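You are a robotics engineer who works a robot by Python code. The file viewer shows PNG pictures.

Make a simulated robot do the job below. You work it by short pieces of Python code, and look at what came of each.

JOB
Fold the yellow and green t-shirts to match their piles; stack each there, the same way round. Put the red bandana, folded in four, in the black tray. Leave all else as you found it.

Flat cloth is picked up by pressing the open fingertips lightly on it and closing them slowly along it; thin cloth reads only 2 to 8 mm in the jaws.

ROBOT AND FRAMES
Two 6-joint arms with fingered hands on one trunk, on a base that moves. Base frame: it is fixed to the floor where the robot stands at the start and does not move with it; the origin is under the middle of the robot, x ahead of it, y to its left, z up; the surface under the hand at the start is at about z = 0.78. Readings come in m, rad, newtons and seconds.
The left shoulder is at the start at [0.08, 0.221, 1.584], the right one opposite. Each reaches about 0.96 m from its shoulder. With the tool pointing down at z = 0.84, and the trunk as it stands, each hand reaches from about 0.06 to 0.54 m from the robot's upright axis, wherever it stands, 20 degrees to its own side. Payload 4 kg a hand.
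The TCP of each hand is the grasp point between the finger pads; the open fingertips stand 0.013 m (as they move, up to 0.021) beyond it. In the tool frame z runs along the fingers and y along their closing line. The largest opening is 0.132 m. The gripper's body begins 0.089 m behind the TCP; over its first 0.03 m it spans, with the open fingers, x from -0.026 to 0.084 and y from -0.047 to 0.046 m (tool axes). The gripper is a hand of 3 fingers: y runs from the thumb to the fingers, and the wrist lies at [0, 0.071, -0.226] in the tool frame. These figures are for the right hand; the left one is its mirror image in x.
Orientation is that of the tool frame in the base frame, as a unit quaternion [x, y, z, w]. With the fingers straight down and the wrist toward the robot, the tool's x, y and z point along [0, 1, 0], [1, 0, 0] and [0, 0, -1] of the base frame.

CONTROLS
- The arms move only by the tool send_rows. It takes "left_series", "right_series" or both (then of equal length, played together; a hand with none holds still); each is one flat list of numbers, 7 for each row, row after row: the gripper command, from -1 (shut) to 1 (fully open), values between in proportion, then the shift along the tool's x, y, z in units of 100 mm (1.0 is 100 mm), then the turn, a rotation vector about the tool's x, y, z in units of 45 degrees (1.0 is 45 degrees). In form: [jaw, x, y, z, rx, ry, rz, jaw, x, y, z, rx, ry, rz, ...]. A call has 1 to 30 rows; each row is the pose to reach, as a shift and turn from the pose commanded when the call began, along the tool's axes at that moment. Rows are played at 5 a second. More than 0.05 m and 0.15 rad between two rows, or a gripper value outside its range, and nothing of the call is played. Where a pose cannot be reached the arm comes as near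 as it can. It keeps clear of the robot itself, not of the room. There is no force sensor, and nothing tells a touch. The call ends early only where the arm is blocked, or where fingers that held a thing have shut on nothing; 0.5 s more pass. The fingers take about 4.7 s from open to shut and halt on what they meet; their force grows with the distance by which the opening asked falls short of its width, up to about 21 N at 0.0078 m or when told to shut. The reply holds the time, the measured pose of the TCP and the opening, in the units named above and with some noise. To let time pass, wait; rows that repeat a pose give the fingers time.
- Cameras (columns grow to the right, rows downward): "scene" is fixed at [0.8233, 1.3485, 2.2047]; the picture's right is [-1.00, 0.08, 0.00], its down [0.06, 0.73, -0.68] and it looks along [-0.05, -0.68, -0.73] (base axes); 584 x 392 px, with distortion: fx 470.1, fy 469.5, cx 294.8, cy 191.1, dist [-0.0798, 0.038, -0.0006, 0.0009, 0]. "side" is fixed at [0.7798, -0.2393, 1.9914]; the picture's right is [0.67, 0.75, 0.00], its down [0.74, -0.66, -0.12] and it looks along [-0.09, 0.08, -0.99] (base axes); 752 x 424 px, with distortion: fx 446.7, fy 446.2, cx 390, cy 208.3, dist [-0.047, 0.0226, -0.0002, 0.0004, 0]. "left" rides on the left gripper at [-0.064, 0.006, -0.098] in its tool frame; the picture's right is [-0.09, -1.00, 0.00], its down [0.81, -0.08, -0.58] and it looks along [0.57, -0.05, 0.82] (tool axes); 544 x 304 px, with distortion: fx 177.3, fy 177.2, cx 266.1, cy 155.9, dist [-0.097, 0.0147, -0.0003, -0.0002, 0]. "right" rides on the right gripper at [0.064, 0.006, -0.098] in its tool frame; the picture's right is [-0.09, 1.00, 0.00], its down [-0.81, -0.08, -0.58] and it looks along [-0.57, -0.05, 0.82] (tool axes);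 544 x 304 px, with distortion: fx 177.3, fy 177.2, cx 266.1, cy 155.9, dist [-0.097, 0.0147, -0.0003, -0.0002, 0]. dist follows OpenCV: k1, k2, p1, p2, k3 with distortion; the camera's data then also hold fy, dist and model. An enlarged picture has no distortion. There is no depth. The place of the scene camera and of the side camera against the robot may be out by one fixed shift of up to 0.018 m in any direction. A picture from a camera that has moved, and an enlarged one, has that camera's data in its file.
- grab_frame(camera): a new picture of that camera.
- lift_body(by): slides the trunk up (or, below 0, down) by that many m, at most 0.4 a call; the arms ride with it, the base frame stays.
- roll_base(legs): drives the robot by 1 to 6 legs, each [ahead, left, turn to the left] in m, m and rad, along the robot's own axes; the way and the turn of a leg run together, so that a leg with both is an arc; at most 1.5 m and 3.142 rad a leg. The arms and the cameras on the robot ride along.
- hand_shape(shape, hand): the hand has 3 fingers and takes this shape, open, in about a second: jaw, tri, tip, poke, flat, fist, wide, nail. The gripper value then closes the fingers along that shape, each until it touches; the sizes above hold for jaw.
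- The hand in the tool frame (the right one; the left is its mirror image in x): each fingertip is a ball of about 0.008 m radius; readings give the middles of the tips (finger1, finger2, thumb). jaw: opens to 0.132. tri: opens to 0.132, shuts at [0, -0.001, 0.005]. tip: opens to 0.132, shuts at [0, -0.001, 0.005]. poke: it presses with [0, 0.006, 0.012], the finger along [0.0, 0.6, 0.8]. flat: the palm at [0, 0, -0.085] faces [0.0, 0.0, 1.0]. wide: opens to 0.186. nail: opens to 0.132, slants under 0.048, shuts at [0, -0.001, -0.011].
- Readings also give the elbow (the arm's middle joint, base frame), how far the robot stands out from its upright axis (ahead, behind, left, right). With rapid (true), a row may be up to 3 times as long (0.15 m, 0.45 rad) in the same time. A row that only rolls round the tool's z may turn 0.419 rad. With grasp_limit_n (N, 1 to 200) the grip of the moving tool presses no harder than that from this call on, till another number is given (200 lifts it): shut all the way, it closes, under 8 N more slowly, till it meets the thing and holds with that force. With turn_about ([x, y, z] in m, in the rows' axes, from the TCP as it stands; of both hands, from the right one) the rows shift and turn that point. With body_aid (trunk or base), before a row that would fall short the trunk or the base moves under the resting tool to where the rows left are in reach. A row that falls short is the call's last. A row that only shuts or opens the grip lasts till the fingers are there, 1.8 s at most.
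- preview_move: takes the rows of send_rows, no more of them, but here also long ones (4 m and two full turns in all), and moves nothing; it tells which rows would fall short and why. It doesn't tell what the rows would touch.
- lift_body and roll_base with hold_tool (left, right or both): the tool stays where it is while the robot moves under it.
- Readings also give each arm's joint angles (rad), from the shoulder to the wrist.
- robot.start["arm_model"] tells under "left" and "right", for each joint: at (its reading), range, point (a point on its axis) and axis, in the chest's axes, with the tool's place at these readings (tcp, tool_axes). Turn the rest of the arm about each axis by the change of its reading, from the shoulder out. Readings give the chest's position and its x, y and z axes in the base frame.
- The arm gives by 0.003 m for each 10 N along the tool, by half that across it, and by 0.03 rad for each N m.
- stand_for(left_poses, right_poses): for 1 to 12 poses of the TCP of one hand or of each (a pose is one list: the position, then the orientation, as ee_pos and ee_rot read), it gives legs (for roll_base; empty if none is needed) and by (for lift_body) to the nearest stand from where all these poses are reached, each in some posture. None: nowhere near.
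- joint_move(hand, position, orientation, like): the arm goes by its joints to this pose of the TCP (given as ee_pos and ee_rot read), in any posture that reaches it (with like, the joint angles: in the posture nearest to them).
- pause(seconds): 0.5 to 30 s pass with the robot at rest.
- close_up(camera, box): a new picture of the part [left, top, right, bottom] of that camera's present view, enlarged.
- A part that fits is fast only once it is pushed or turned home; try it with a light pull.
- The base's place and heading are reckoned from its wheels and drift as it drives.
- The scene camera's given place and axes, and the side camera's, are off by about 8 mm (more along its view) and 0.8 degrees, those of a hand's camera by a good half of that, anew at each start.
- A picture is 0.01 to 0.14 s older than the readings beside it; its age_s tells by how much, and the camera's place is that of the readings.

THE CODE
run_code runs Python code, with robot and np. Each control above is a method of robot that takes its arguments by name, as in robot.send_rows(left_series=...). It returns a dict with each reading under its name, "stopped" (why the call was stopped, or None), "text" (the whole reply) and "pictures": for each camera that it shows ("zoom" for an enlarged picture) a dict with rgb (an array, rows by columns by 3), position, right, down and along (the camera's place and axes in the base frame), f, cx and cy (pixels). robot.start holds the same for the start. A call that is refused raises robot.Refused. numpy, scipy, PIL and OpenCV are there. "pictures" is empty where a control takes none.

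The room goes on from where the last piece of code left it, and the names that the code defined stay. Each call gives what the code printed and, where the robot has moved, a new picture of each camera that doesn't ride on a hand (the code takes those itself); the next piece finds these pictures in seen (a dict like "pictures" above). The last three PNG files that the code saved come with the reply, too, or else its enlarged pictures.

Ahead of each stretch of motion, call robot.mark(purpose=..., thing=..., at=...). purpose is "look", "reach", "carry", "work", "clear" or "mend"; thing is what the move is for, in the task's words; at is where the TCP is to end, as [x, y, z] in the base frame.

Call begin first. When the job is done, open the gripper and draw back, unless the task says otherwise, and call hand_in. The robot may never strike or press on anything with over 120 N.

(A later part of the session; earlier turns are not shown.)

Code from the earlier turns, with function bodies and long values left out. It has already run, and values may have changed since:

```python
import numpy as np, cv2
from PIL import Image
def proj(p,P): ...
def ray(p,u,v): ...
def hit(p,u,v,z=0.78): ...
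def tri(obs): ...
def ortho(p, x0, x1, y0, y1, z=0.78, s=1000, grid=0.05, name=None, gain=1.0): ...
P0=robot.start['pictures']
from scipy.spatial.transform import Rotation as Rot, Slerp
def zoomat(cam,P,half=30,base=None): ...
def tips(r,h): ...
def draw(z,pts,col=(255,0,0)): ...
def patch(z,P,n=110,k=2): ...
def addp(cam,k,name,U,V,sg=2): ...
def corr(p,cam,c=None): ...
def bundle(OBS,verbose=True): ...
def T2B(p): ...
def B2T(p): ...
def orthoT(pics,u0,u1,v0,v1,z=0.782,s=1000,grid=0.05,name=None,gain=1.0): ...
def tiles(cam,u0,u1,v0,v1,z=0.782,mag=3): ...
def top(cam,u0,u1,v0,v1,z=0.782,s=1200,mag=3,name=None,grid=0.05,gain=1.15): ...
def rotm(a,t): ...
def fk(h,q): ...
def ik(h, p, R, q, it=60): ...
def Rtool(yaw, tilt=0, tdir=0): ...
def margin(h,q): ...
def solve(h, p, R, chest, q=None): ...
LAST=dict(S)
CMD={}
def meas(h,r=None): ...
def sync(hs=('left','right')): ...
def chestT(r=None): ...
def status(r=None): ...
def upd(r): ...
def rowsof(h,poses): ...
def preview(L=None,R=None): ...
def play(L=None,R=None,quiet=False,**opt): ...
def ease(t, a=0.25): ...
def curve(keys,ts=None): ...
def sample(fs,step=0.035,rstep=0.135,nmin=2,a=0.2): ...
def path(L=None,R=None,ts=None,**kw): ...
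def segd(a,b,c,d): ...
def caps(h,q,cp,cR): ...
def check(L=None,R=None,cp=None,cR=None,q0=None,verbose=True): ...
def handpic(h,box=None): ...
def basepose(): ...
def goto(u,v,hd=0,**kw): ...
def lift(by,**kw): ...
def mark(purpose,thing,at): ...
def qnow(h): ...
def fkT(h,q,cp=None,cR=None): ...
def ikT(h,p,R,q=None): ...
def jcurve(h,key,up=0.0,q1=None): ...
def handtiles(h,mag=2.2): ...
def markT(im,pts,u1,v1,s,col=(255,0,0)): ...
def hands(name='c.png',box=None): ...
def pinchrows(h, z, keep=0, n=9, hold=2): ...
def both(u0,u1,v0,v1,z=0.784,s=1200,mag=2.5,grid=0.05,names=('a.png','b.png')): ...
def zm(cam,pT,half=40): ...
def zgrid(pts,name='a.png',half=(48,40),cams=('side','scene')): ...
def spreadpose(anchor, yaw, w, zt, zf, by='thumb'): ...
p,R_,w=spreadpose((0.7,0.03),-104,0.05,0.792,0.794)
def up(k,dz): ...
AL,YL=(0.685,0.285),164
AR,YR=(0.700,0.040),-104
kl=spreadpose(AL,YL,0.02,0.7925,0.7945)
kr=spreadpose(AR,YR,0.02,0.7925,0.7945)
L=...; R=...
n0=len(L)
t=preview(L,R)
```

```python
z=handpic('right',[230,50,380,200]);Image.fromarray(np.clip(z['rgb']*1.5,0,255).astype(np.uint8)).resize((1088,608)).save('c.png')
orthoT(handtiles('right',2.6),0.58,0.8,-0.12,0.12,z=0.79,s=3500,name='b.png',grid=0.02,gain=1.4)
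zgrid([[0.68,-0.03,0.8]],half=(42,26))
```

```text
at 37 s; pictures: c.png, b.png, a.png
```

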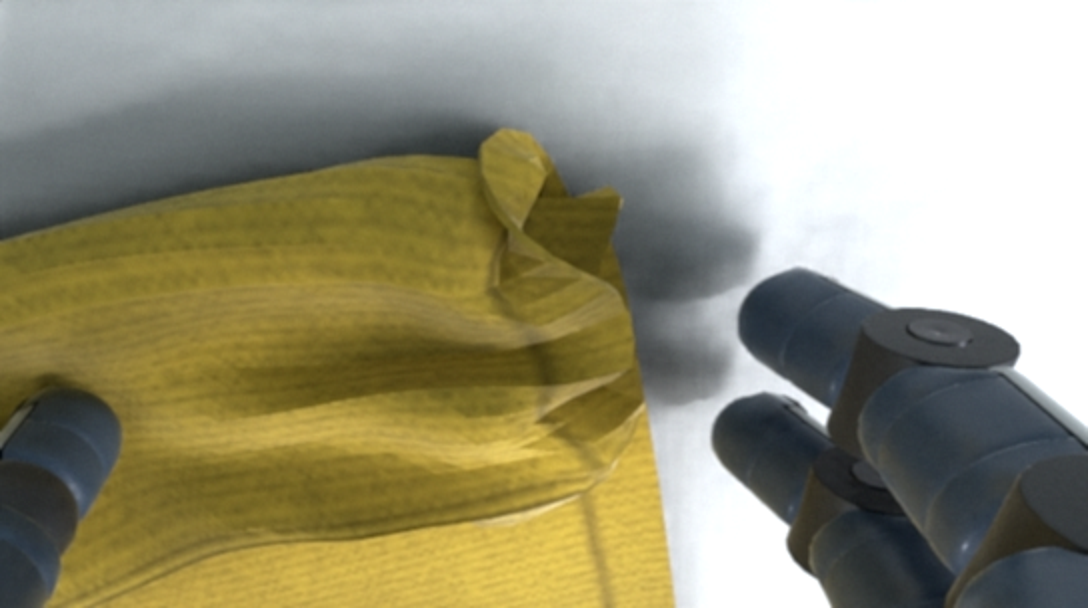

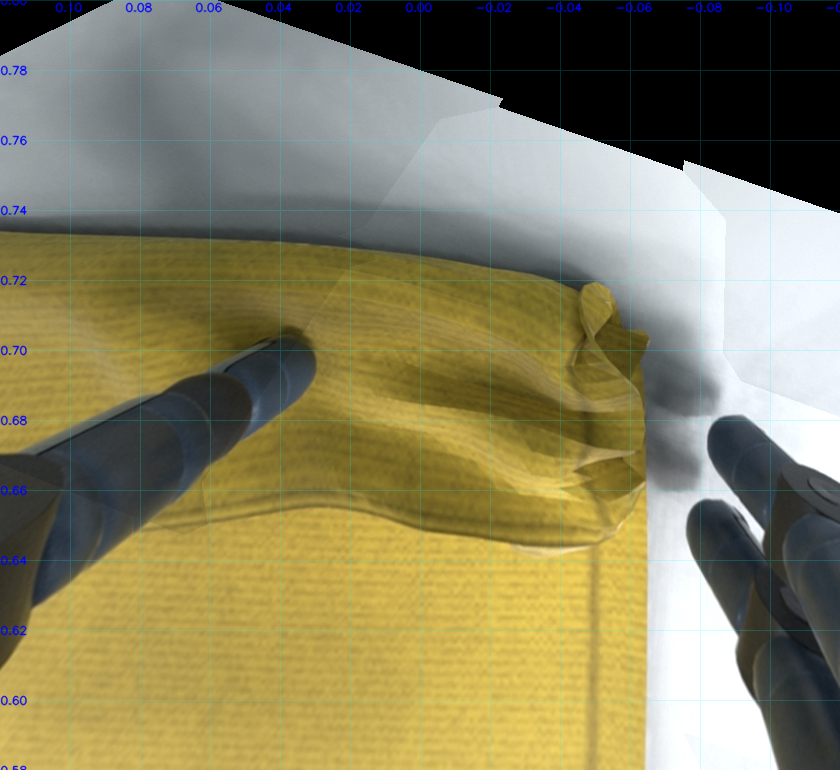

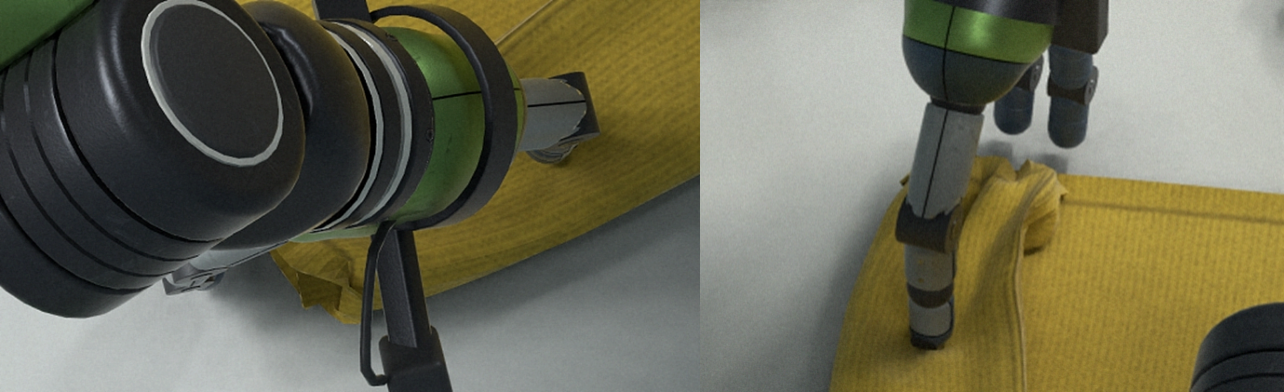

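```python
AR,YR=(0.652,-0.046),-167
kr=spreadpose(AR,YR,0.014,0.794,0.7915,'fingers')
kl=(np.array([0.392,0.312,0.85]),Rtool(160),0.036)
L,R=path([up(CMD['left'],0.04),([0.50,0.31,0.86],Rtool(162),0.07),kl],[(CMD['right'][0]+[0,0,0.04],Rtool(-115),0.085),up(kr,0.04),kr],ts=[0,1,3,4],nmin=18)
n0=len(L)
for w in np.linspace(0.014,0.085,15)[1:]:
    L.append(kl);R.append(spreadpose(AR,YR,w,0.7935,0.7915,'fingers'))
check(L,R);t=preview(L,R);print(n0,t)
if 'short' not in t:
    mark('mend','smooth pucker at hem of yellow t-shirt',R[-1][0])
    play(L[:n0],R[:n0]) and play(None,R[n0:])
    _=both(0.3,0.8,-0.15,0.5,s=1500);_=hands()
```

```text
n 32 {'left': 'err 0.0002 marg 0.10@(4, 5) dq 0.08', 'right': 'err 0.0002 marg 0.05@(12, 5) dq 0.16'} arms 0.217 zmin 0.877 umax 0.770
18 every row is in reach
left fingertips at the last pose, as now bent (base frame): [[0.393, 0.272, 0.845], [0.38, 0.252, 0.845], [0.51, 0.185, 0.846]]
right fingertips at the last pose, as now bent (base frame): [[0.618, -0.193, 0.792], [0.617, -0.169, 0.792], [0.739, -0.179, 0.794]]
t=40.8 stopped: None chest [0.092 0.13  1.434] hd 0.1
  left [0.3914 0.3122 0.8502] err [-0.6  0.2  0.2] rot 0.004 w 0.0371 tips [[-0.0121, 0.0255, 0.0052], [0.0116, 0.0253, 0.0059], [0.0002, -0.0249, 0.0025]] q [-0.1, -0.63, 2.22, 0.2, -0.91, 2.83]
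  right [ 0.6649 -0.0428  0.7982] err [-1.5 -0.1  1. ] rot 0.003 w 0.0133 tips [[0.0114, 0.0151, 0.0048], [-0.012, 0.0148, 0.0052], [0.0003, -0.0158, 0.0041]] q [-0.07, 0.11, 1.45, 0.14, -0.84, 2.93]
t=44.1 stopped: None chest [0.093 0.13  1.434] hd 0.1
  left [0.3916 0.3122 0.8501] err [-0.4  0.2  0.1] rot 0.004 w 0.0354 tips [[-0.0122, 0.0263, 0.0059], [0.0112, 0.0255, 0.0058], [0.0003, -0.0269, 0.0043]] q [-0.1, -0.63, 2.22, 0.2, -0.91, 2.83]
  right [ 0.7001 -0.0347  0.7976] err [-1.1 -0.1  0.7] rot 0.004 w 0.0836 tips [[0.0118, 0.0501, 0.0052], [-0.0117, 0.0495, 0.0063], [-0.0001, -0.0505, 0.0037]] q [-0.09, 0.22, 1.3, 0.13, -0.83, 2.95]
at 44 s; pictures: scene, side, a.png, b.png, c.png
```

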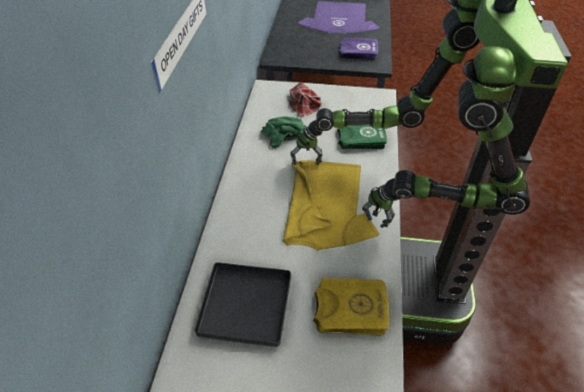

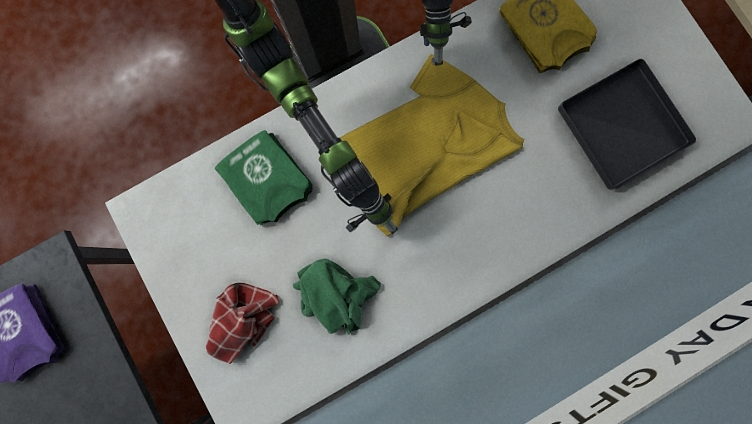

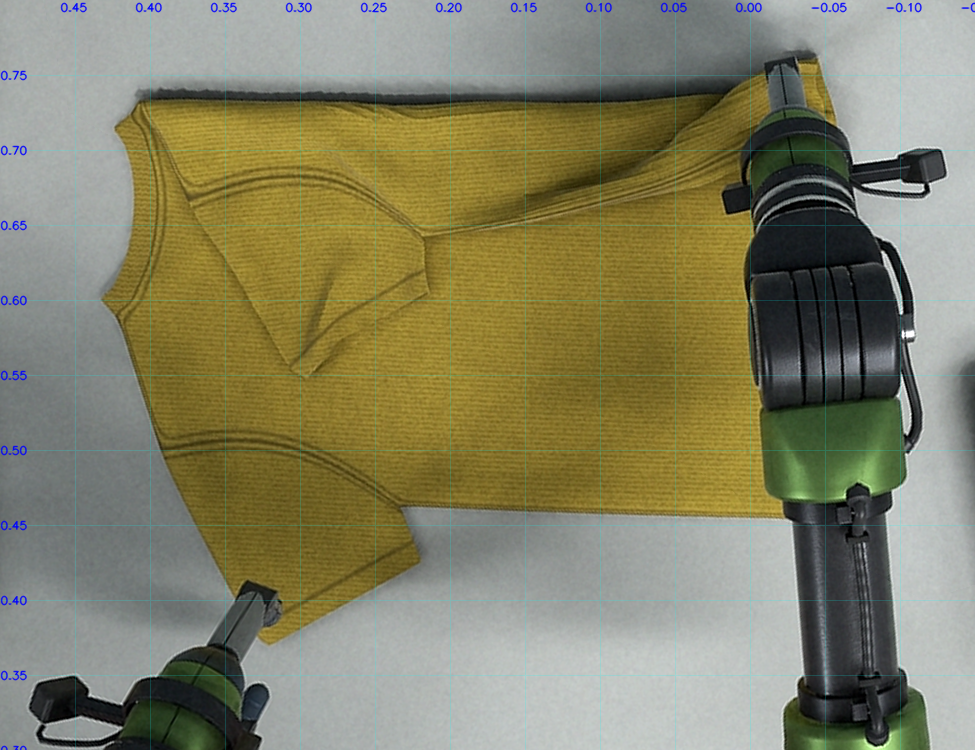

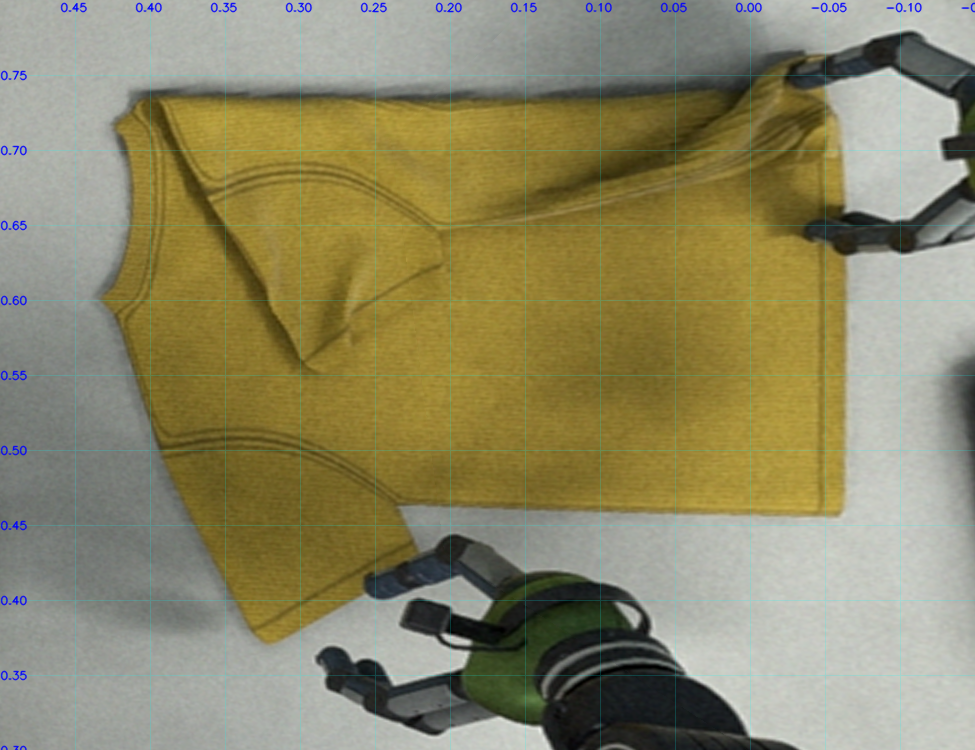

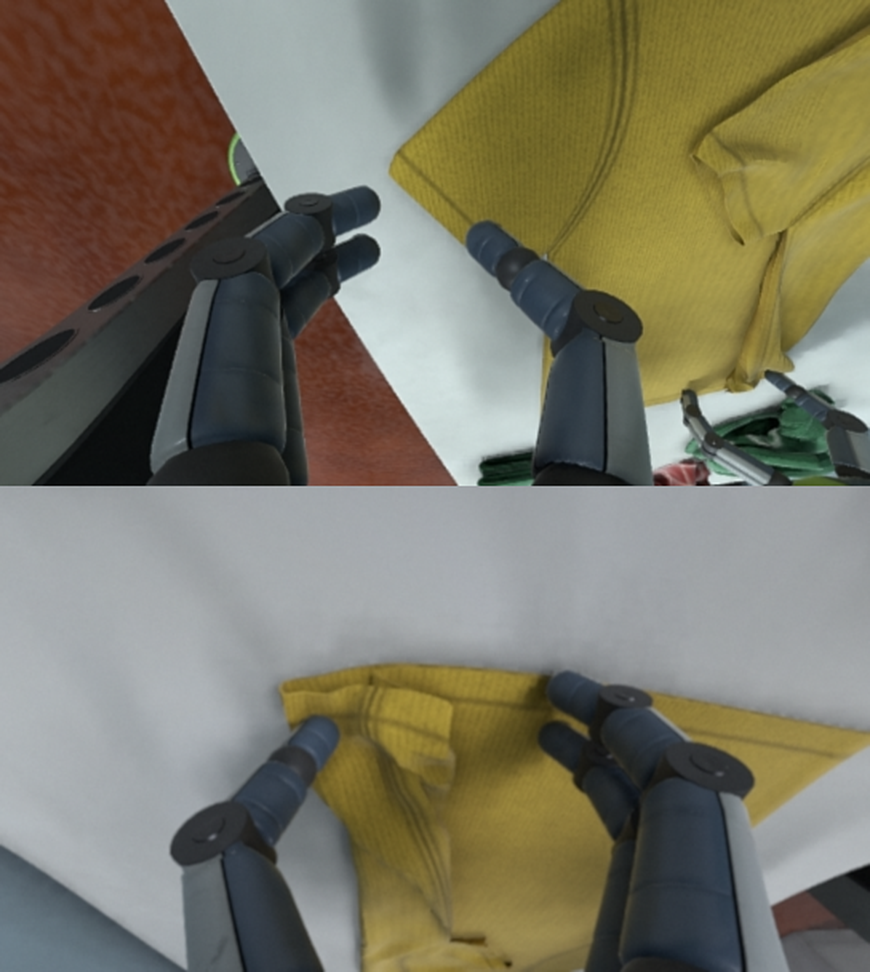

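```python
z=handpic('right',[150,80,330,304]);Image.fromarray(np.clip(z['rgb']*1.4,0,255).astype(np.uint8)).resize((1088,608)).save('c.png')
orthoT(handtiles('right',2.6),0.58,0.8,-0.10,0.24,z=0.79,s=3000,name='b.png',grid=0.02,gain=1.4)
zgrid([[0.70,-0.02,0.8],[0.68,0.1,0.8]],half=(42,26))
```

```text
at 44 s; pictures: c.png, b.png, a.png
```

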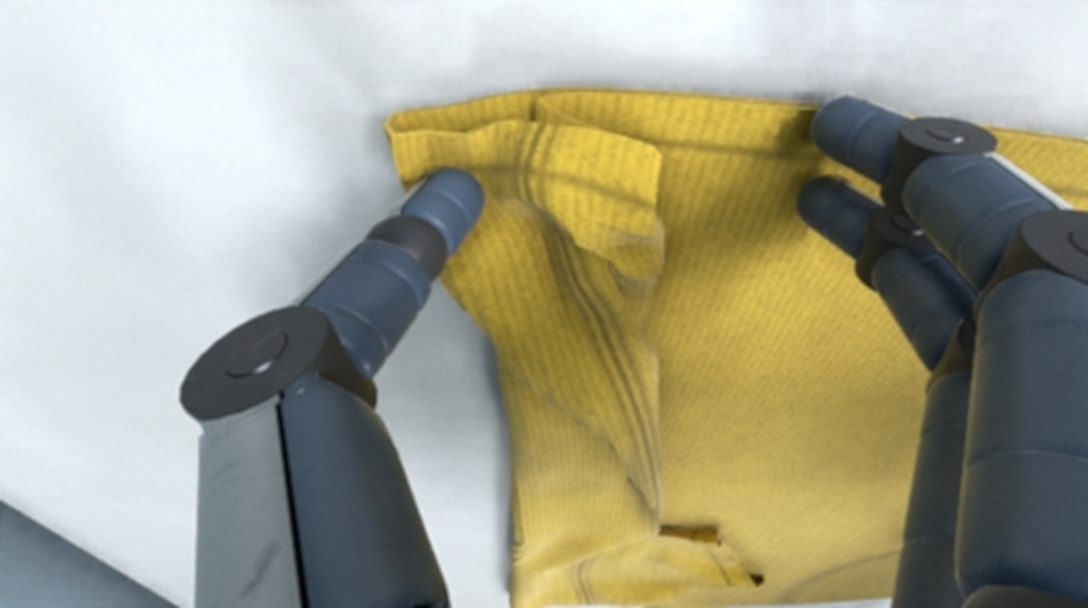

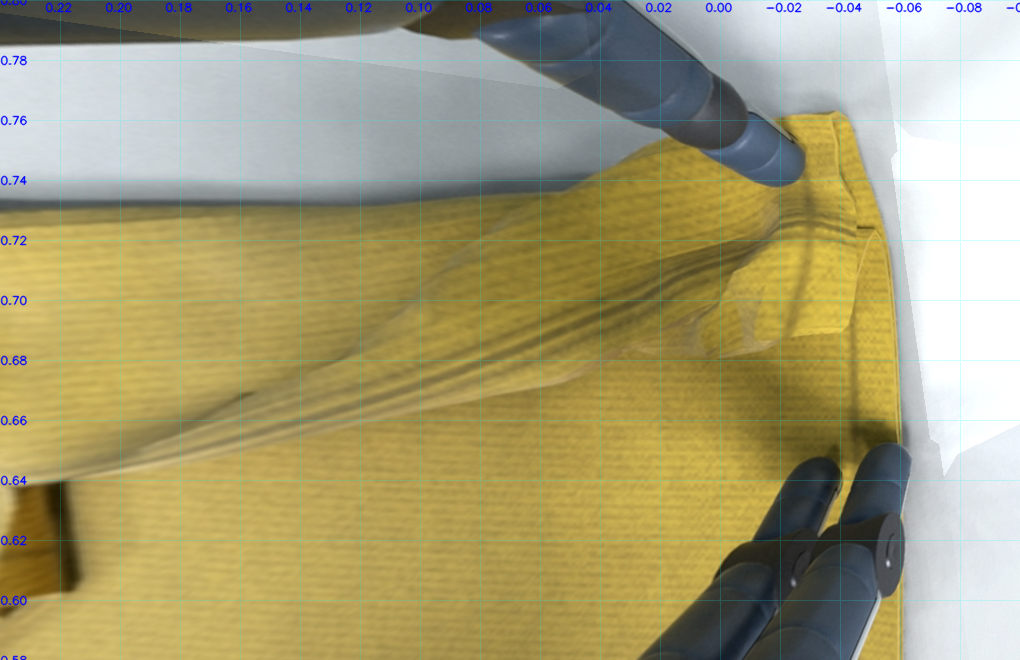

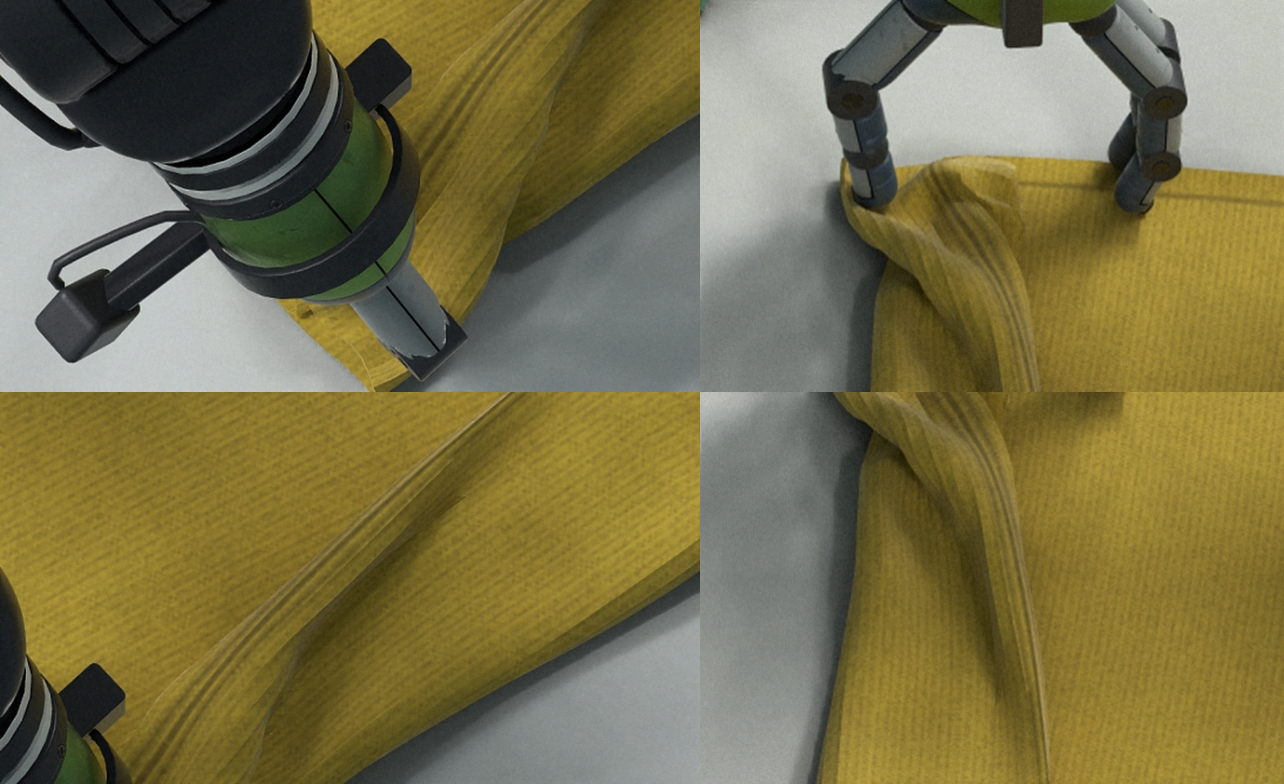

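```python
k1=(np.array([0.712,-0.028,0.835]),Rtool(-167),0.06);k2=(np.array([0.724,-0.023,0.822]),Rtool(-167),0.026)
L,R=path(None,[(CMD['right'][0]+[0.003,0,0.025],Rtool(-167),0.078),k1,k2],ts=[0,1,2,4.5],nmin=11)
check(L,R);t=preview(L,R);print(t[:60])
mark('mend','pull hem flap of yellow t-shirt back',[0.724,-0.023,0.8])
play(L,R)
z=handpic('right',[170,70,370,230]);Image.fromarray(np.clip(z['rgb']*1.4,0,255).astype(np.uint8)).resize((1088,608)).save('c.png')
orthoT(handtiles('right',2.6),0.62,0.8,-0.10,0.14,z=0.795,s=3000,name='b.png',grid=0.02,gain=1.4)
zgrid([[0.70,-0.02,0.8]],half=(42,26))
```

```text
n 11 {'left': 'err 0.0000 marg 9.00@None dq 0.00', 'right': 'err 0.0002 marg 0.02@(7, 5) dq 0.03'} arms 0.278 zmin 0.881 umax 0.779
every row is in reach
right fingertips at the last pose, as 
t=46.9 stopped: None chest [0.093 0.13  1.434] hd 0.1
  left [0.3915 0.3123 0.8501] err [-0.5  0.3  0.1] rot 0.004 w 0.0354 tips [[-0.0122, 0.0263, 0.0059], [0.0112, 0.0255, 0.0058], [0.0003, -0.0269, 0.0043]] q [-0.1, -0.63, 2.22, 0.2, -0.91, 2.83]
  right [ 0.7233 -0.0234  0.8227] err [-0.7 -0.4  0.7] rot 0.003 w 0.0262 tips [[0.0123, 0.0207, 0.0051], [-0.0119, 0.0214, 0.0055], [0.0002, -0.0209, 0.004]] q [-0.11, 0.29, 1.29, 0.1, -0.88, 2.98]
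at 47 s; pictures: scene, side, c.png, b.png, a.png
```

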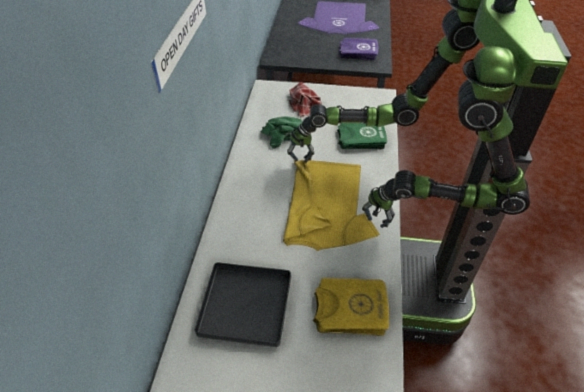

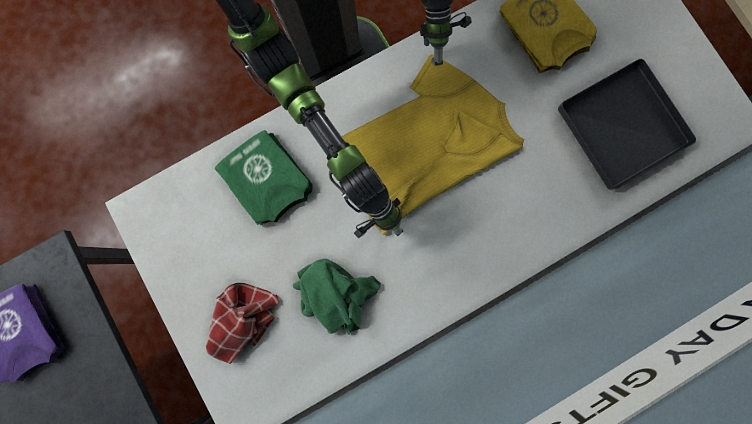

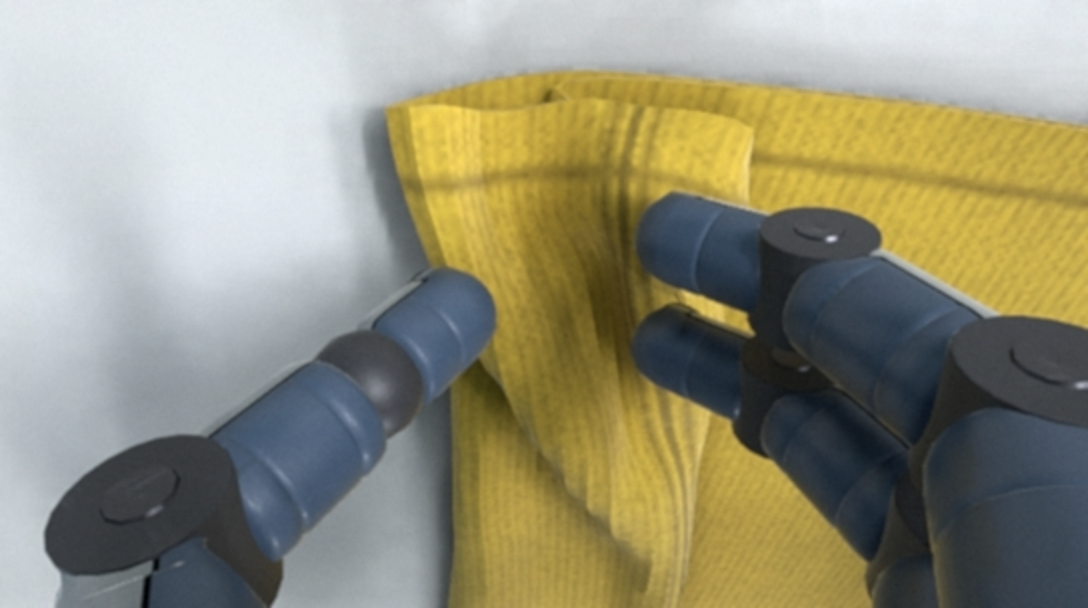

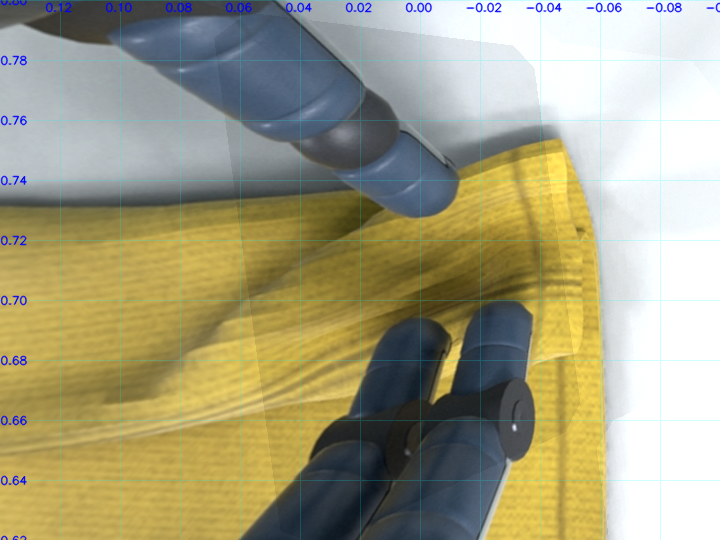

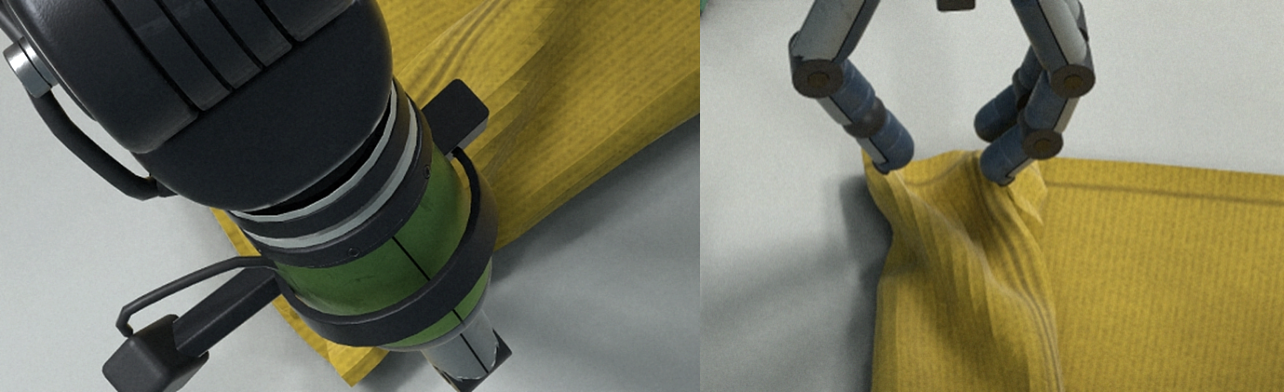

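```python
_,R=path(None,[([0.706,-0.031,0.816],Rtool(-167),0.026),([0.703,-0.032,0.800],Rtool(-167),0.026)],step=0.012)
play(None,R,quiet=True)
play(None,pinchrows('right',0.799,0,n=5,hold=2))
_,R=path(None,[([0.695,-0.034,0.810],Rtool(-167),0),([0.662,-0.040,0.810],Rtool(-167),0)],step=0.012)
play(None,R)
def rview(u0=0.6,u1=0.8,v0=-0.1,v1=0.14,h='right',z=0.792):
    zz=handpic(h,[150,60,400,240]);Image.fromarray(np.clip(zz['rgb']*1.3,0,255).astype(np.uint8)).resize((870,486)).save('c.png')
    orthoT(handtiles(h,2.6),u0,u1,v0,v1,z=z,s=2500,name='b.png',grid=0.02,gain=1.3)
rview()
zgrid([[0.69,-0.02,0.8]],half=(42,26))
```

```text
t=50.0 stopped: None chest [0.093 0.13  1.434] hd 0.1
  left [0.3915 0.3123 0.8501] err [-0.5  0.3  0.1] rot 0.004 w 0.0354 tips [[-0.0122, 0.0263, 0.0059], [0.0112, 0.0255, 0.0058], [0.0003, -0.0269, 0.0043]] q [-0.1, -0.63, 2.22, 0.2, -0.91, 2.83]
  right [ 0.7014 -0.0325  0.8   ] err [-1.6 -0.5  1. ] rot 0.003 w 0.0085 tips [[0.0122, 0.0078, 0.0032], [-0.0124, 0.0078, 0.0035], [-0.0002, -0.0052, -0.0004]] q [-0.09, 0.23, 1.3, 0.12, -0.84, 2.96]
t=51.6 stopped: None chest [0.092 0.13  1.434] hd 0.1
  left [0.3915 0.3122 0.8501] err [-0.5  0.2  0.1] rot 0.004 w 0.0354 tips [[-0.0122, 0.0263, 0.0059], [0.0112, 0.0255, 0.0058], [0.0003, -0.0269, 0.0043]] q [-0.1, -0.62, 2.21, 0.2, -0.92, 2.83]
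  right [ 0.661  -0.0396  0.8107] err [-1.   0.4  0.7] rot 0.003 w 0.0078 tips [[0.0122, 0.0078, 0.0032], [-0.0124, 0.0078, 0.0035], [-0.0002, -0.0052, -0.0004]] q [-0.08, 0.11, 1.48, 0.12, -0.91, 2.96]
at 52 s; pictures: scene, side, c.png, b.png, a.png
```

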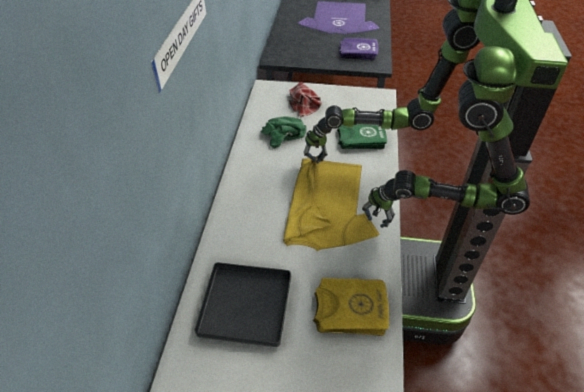

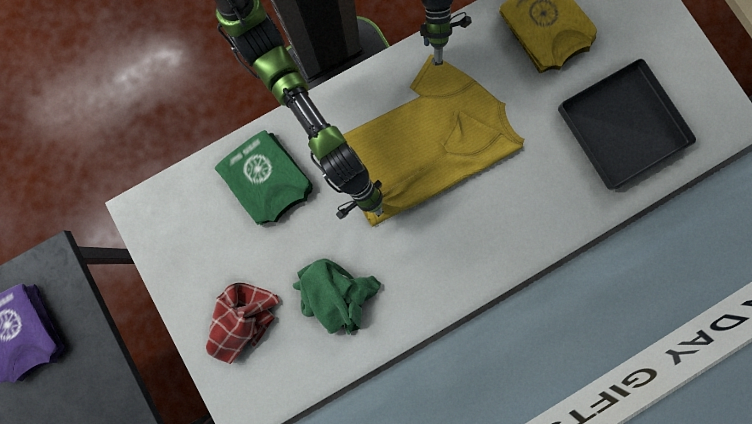

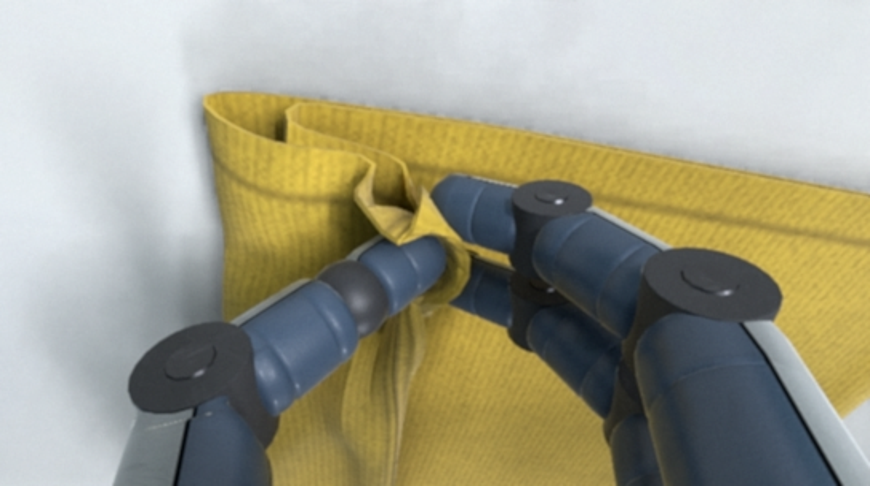

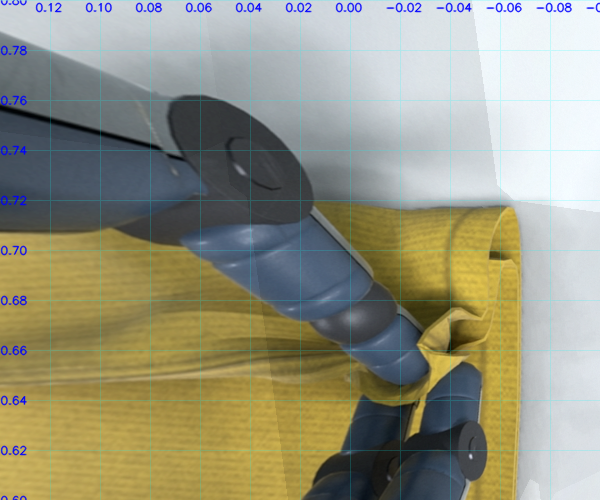

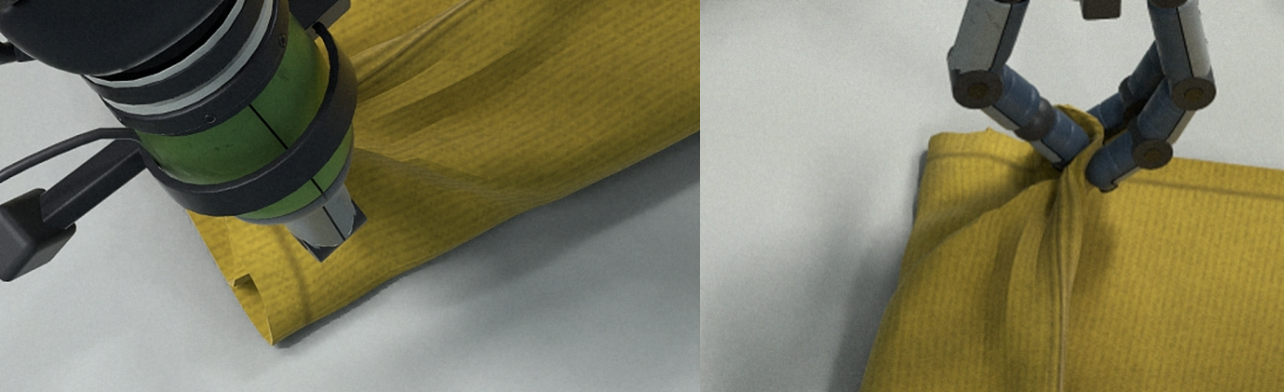

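```python
Y=-167
_,R=path(None,[([0.677,-0.042,0.800],Rtool(Y),0)],step=0.008)
th=np.array([0.677,-0.042])-Rtool(Y)[:2,1]*0.009
for w in np.linspace(0.012,0.04,6): R.append((np.r_[th+Rtool(Y)[:2,1]*(w/2+0.005),0.800],Rtool(Y),w))
p=R[-1][0];d=Rtool(Y)[:,1]
for s,dz in[(0.004,0.005),(0.011,0.008),(0.018,0.007),(0.024,0.003),(0.027,-0.002),(0.027,-0.002),(0.027,0.008),(0.03,0.025),(0.045,0.045)]: R.append((p+d*s+[0,0,dz],Rtool(Y),0.04))
print(preview(None,R)[:40])
play(None,R)
rview(v1=0.2)
zgrid([[0.68,-0.0,0.8]],half=(42,26))
```

```text
every row is in reach
right fingertips a
t=55.7 stopped: None chest [0.092 0.13  1.434] hd 0.1
  left [0.3913 0.3122 0.8502] err [-0.7  0.2  0.2] rot 0.004 w 0.0354 tips [[-0.0122, 0.0263, 0.0059], [0.0112, 0.0255, 0.0058], [0.0003, -0.0269, 0.0043]] q [-0.1, -0.62, 2.21, 0.2, -0.92, 2.83]
  right [ 0.616  -0.0558  0.8462] err [-1.6 -0.   1.2] rot 0.003 w 0.0393 tips [[0.0122, 0.0277, 0.0048], [-0.0122, 0.028, 0.0055], [0.0002, -0.0289, 0.0034]] q [-0.05, -0.01, 1.74, 0.13, -1.03, 2.94]
at 56 s; pictures: scene, side, c.png, b.png, a.png
```

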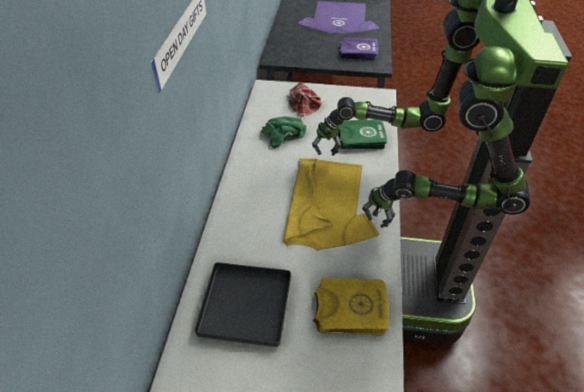

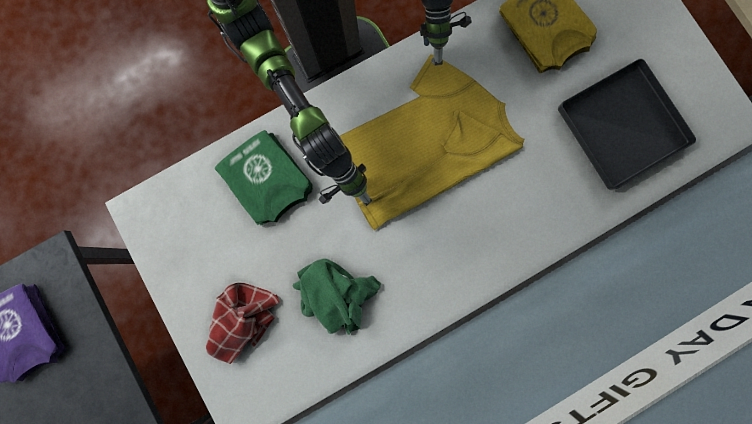

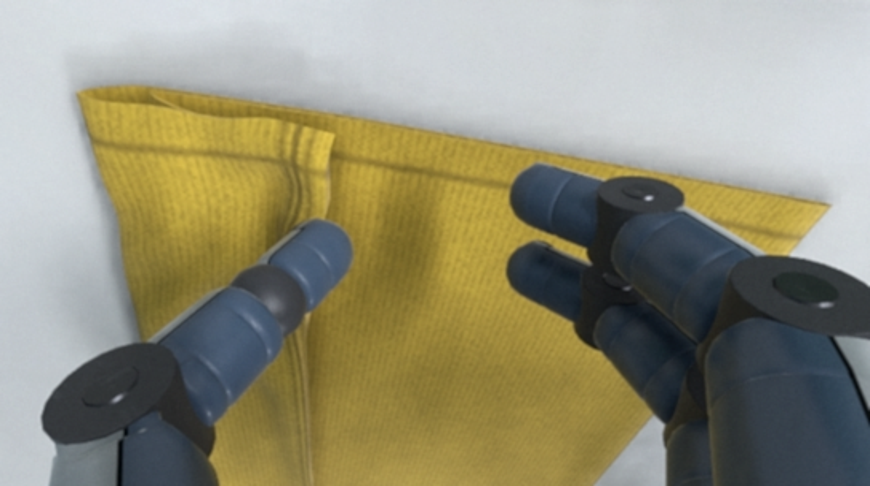

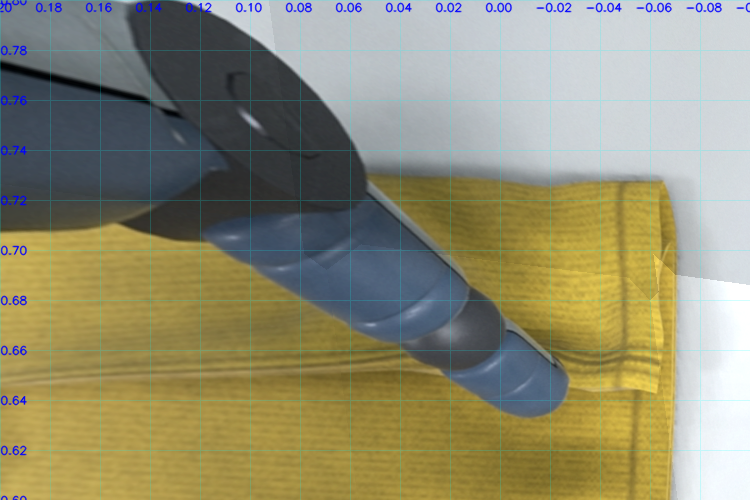

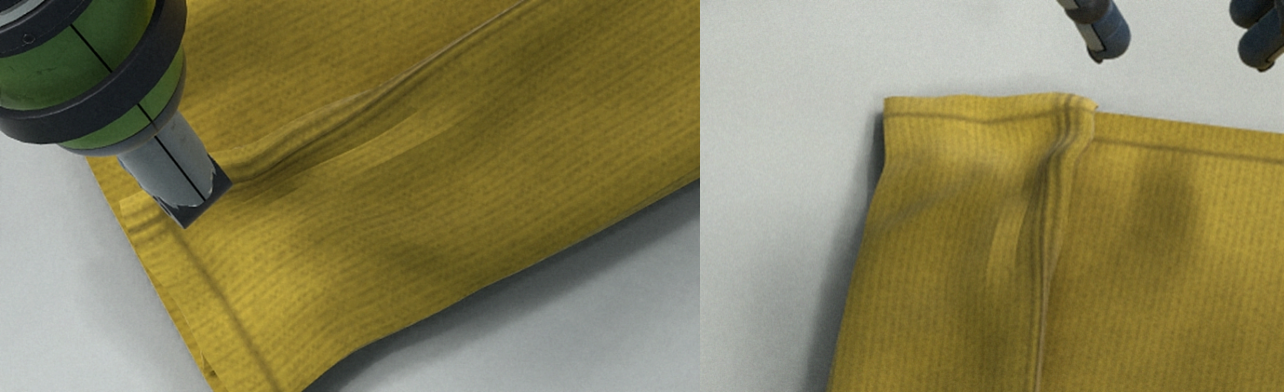

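```python
mark('reach','yellow t-shirt near sleeve and hem corner',[0.47,-0.03,0.83])
L,R=path([([0.388,0.317,0.835],Rtool(167),0.028)],[([0.47,-0.03,0.835],Rtool(-167),0.028)],nmin=6)
check(L,R);t=preview(L,R);print(t[:200])
if 'short' not in t:
    play(L,R)
    def tipmarks(h,u1,v1,s,im):
        return markT(im,B2T(tips(LAST,h)),u1,v1,s)
    a=tipmarks('left',0.52,0.42,2500,orthoT(handtiles('left',2.6),0.32,0.52,0.2,0.42,z=0.783,s=2500,grid=0.02,gain=1.1))
    b=tipmarks('right',0.58,0.1,2500,orthoT(handtiles('right',2.6),0.38,0.58,-0.12,0.1,z=0.783,s=2500,grid=0.02,gain=1.3))
    Image.fromarray(np.hstack([a,b])).save('c.png')
    _=both(0.3,0.8,-0.15,0.5,s=1500)
```

```text
n 6 {'left': 'err 0.0023 marg 0.00@(5, 5) dq 0.04', 'right': 'err 0.0273 marg 0.00@(3, 5) dq 0.08'} arms 0.247 zmin 0.915 umax 0.660
right hand would fall short: row 5, 6 (row 5: joint 6 at its end (1 is at the shoulder); short by 0.031 m and 0.017 rad; no clear posture reaches the last pose from here; it does with the base 0.1 m a
at 56 s; pictures: scene, side
```

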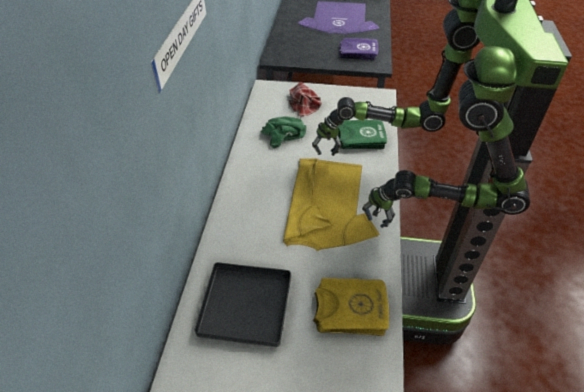

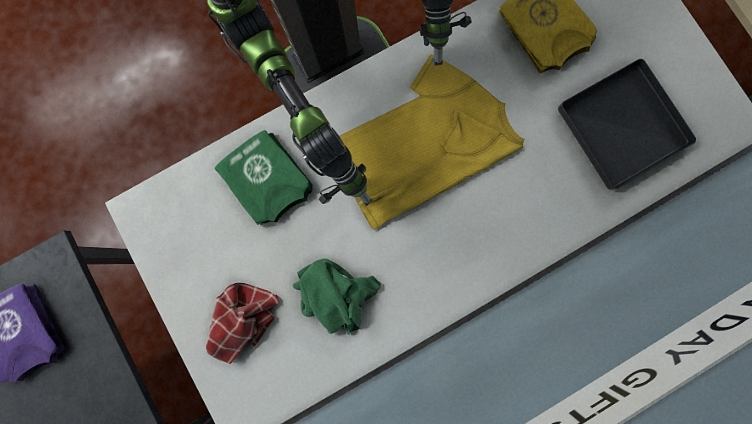

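```python
YL,YR=163,-162
L,R=path([([0.388,0.317,0.835],Rtool(YL),0.028)],[([0.47,-0.03,0.835],Rtool(YR),0.028)],nmin=6)
check(L,R);t=preview(L,R);print(t[:200])
def tipmarks(h,u1,v1,s,im): return markT(im,B2T(tips(LAST,h)),u1,v1,s)
def handtop(h,z=0.783,r=0.1,s=2500,c=None):
    c=meas(h)[0] if c is None else c
    return tipmarks(h,c[0]+r,c[1]+r,s,orthoT(handtiles(h,2.6),c[0]-r,c[0]+r,c[1]-r,c[1]+r,z=z,s=s,grid=0.02,gain=1.1 if h=='left' else 1.3))
if 'short' not in t:
    play(L,R)
    Image.fromarray(np.hstack([handtop('left'),handtop('right')])).save('c.png')
    _=both(0.3,0.8,-0.15,0.5,s=1500)
```

```text
n 6 {'left': 'err 0.0000 marg 0.13@(5, 5) dq 0.01', 'right': 'err 0.0001 marg 0.05@(5, 5) dq 0.08'} arms 0.247 zmin 0.915 umax 0.660
every row is in reach
left fingertips at the last pose, as now bent (base frame): [[0.428, 0.253, 0.829], [0.416, 0.232, 0.829], [0.468, 0.216, 0.831]]
right fingertips at the last pose, as now bent (
t=57.8 stopped: None chest [0.091 0.13  1.434] hd 0.1
  left [0.3872 0.3168 0.8348] err [-0.8 -0.2 -0.2] rot 0.002 w 0.0292 tips [[-0.0115, 0.0216, 0.0056], [0.0119, 0.0221, 0.0052], [0.0006, -0.023, 0.0035]] q [-0.09, -0.63, 2.17, 0.18, -0.86, 2.86]
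  right [ 0.4683 -0.0303  0.8361] err [-1.7 -0.3  1.1] rot 0.005 w 0.0275 tips [[0.0125, 0.0216, 0.0052], [-0.0119, 0.0224, 0.0048], [0.0006, -0.0229, 0.0045]] q [-0.17, -0.4, 2.05, 0.11, -0.96, 2.96]
at 58 s; pictures: scene, side, c.png, a.png, b.png
```

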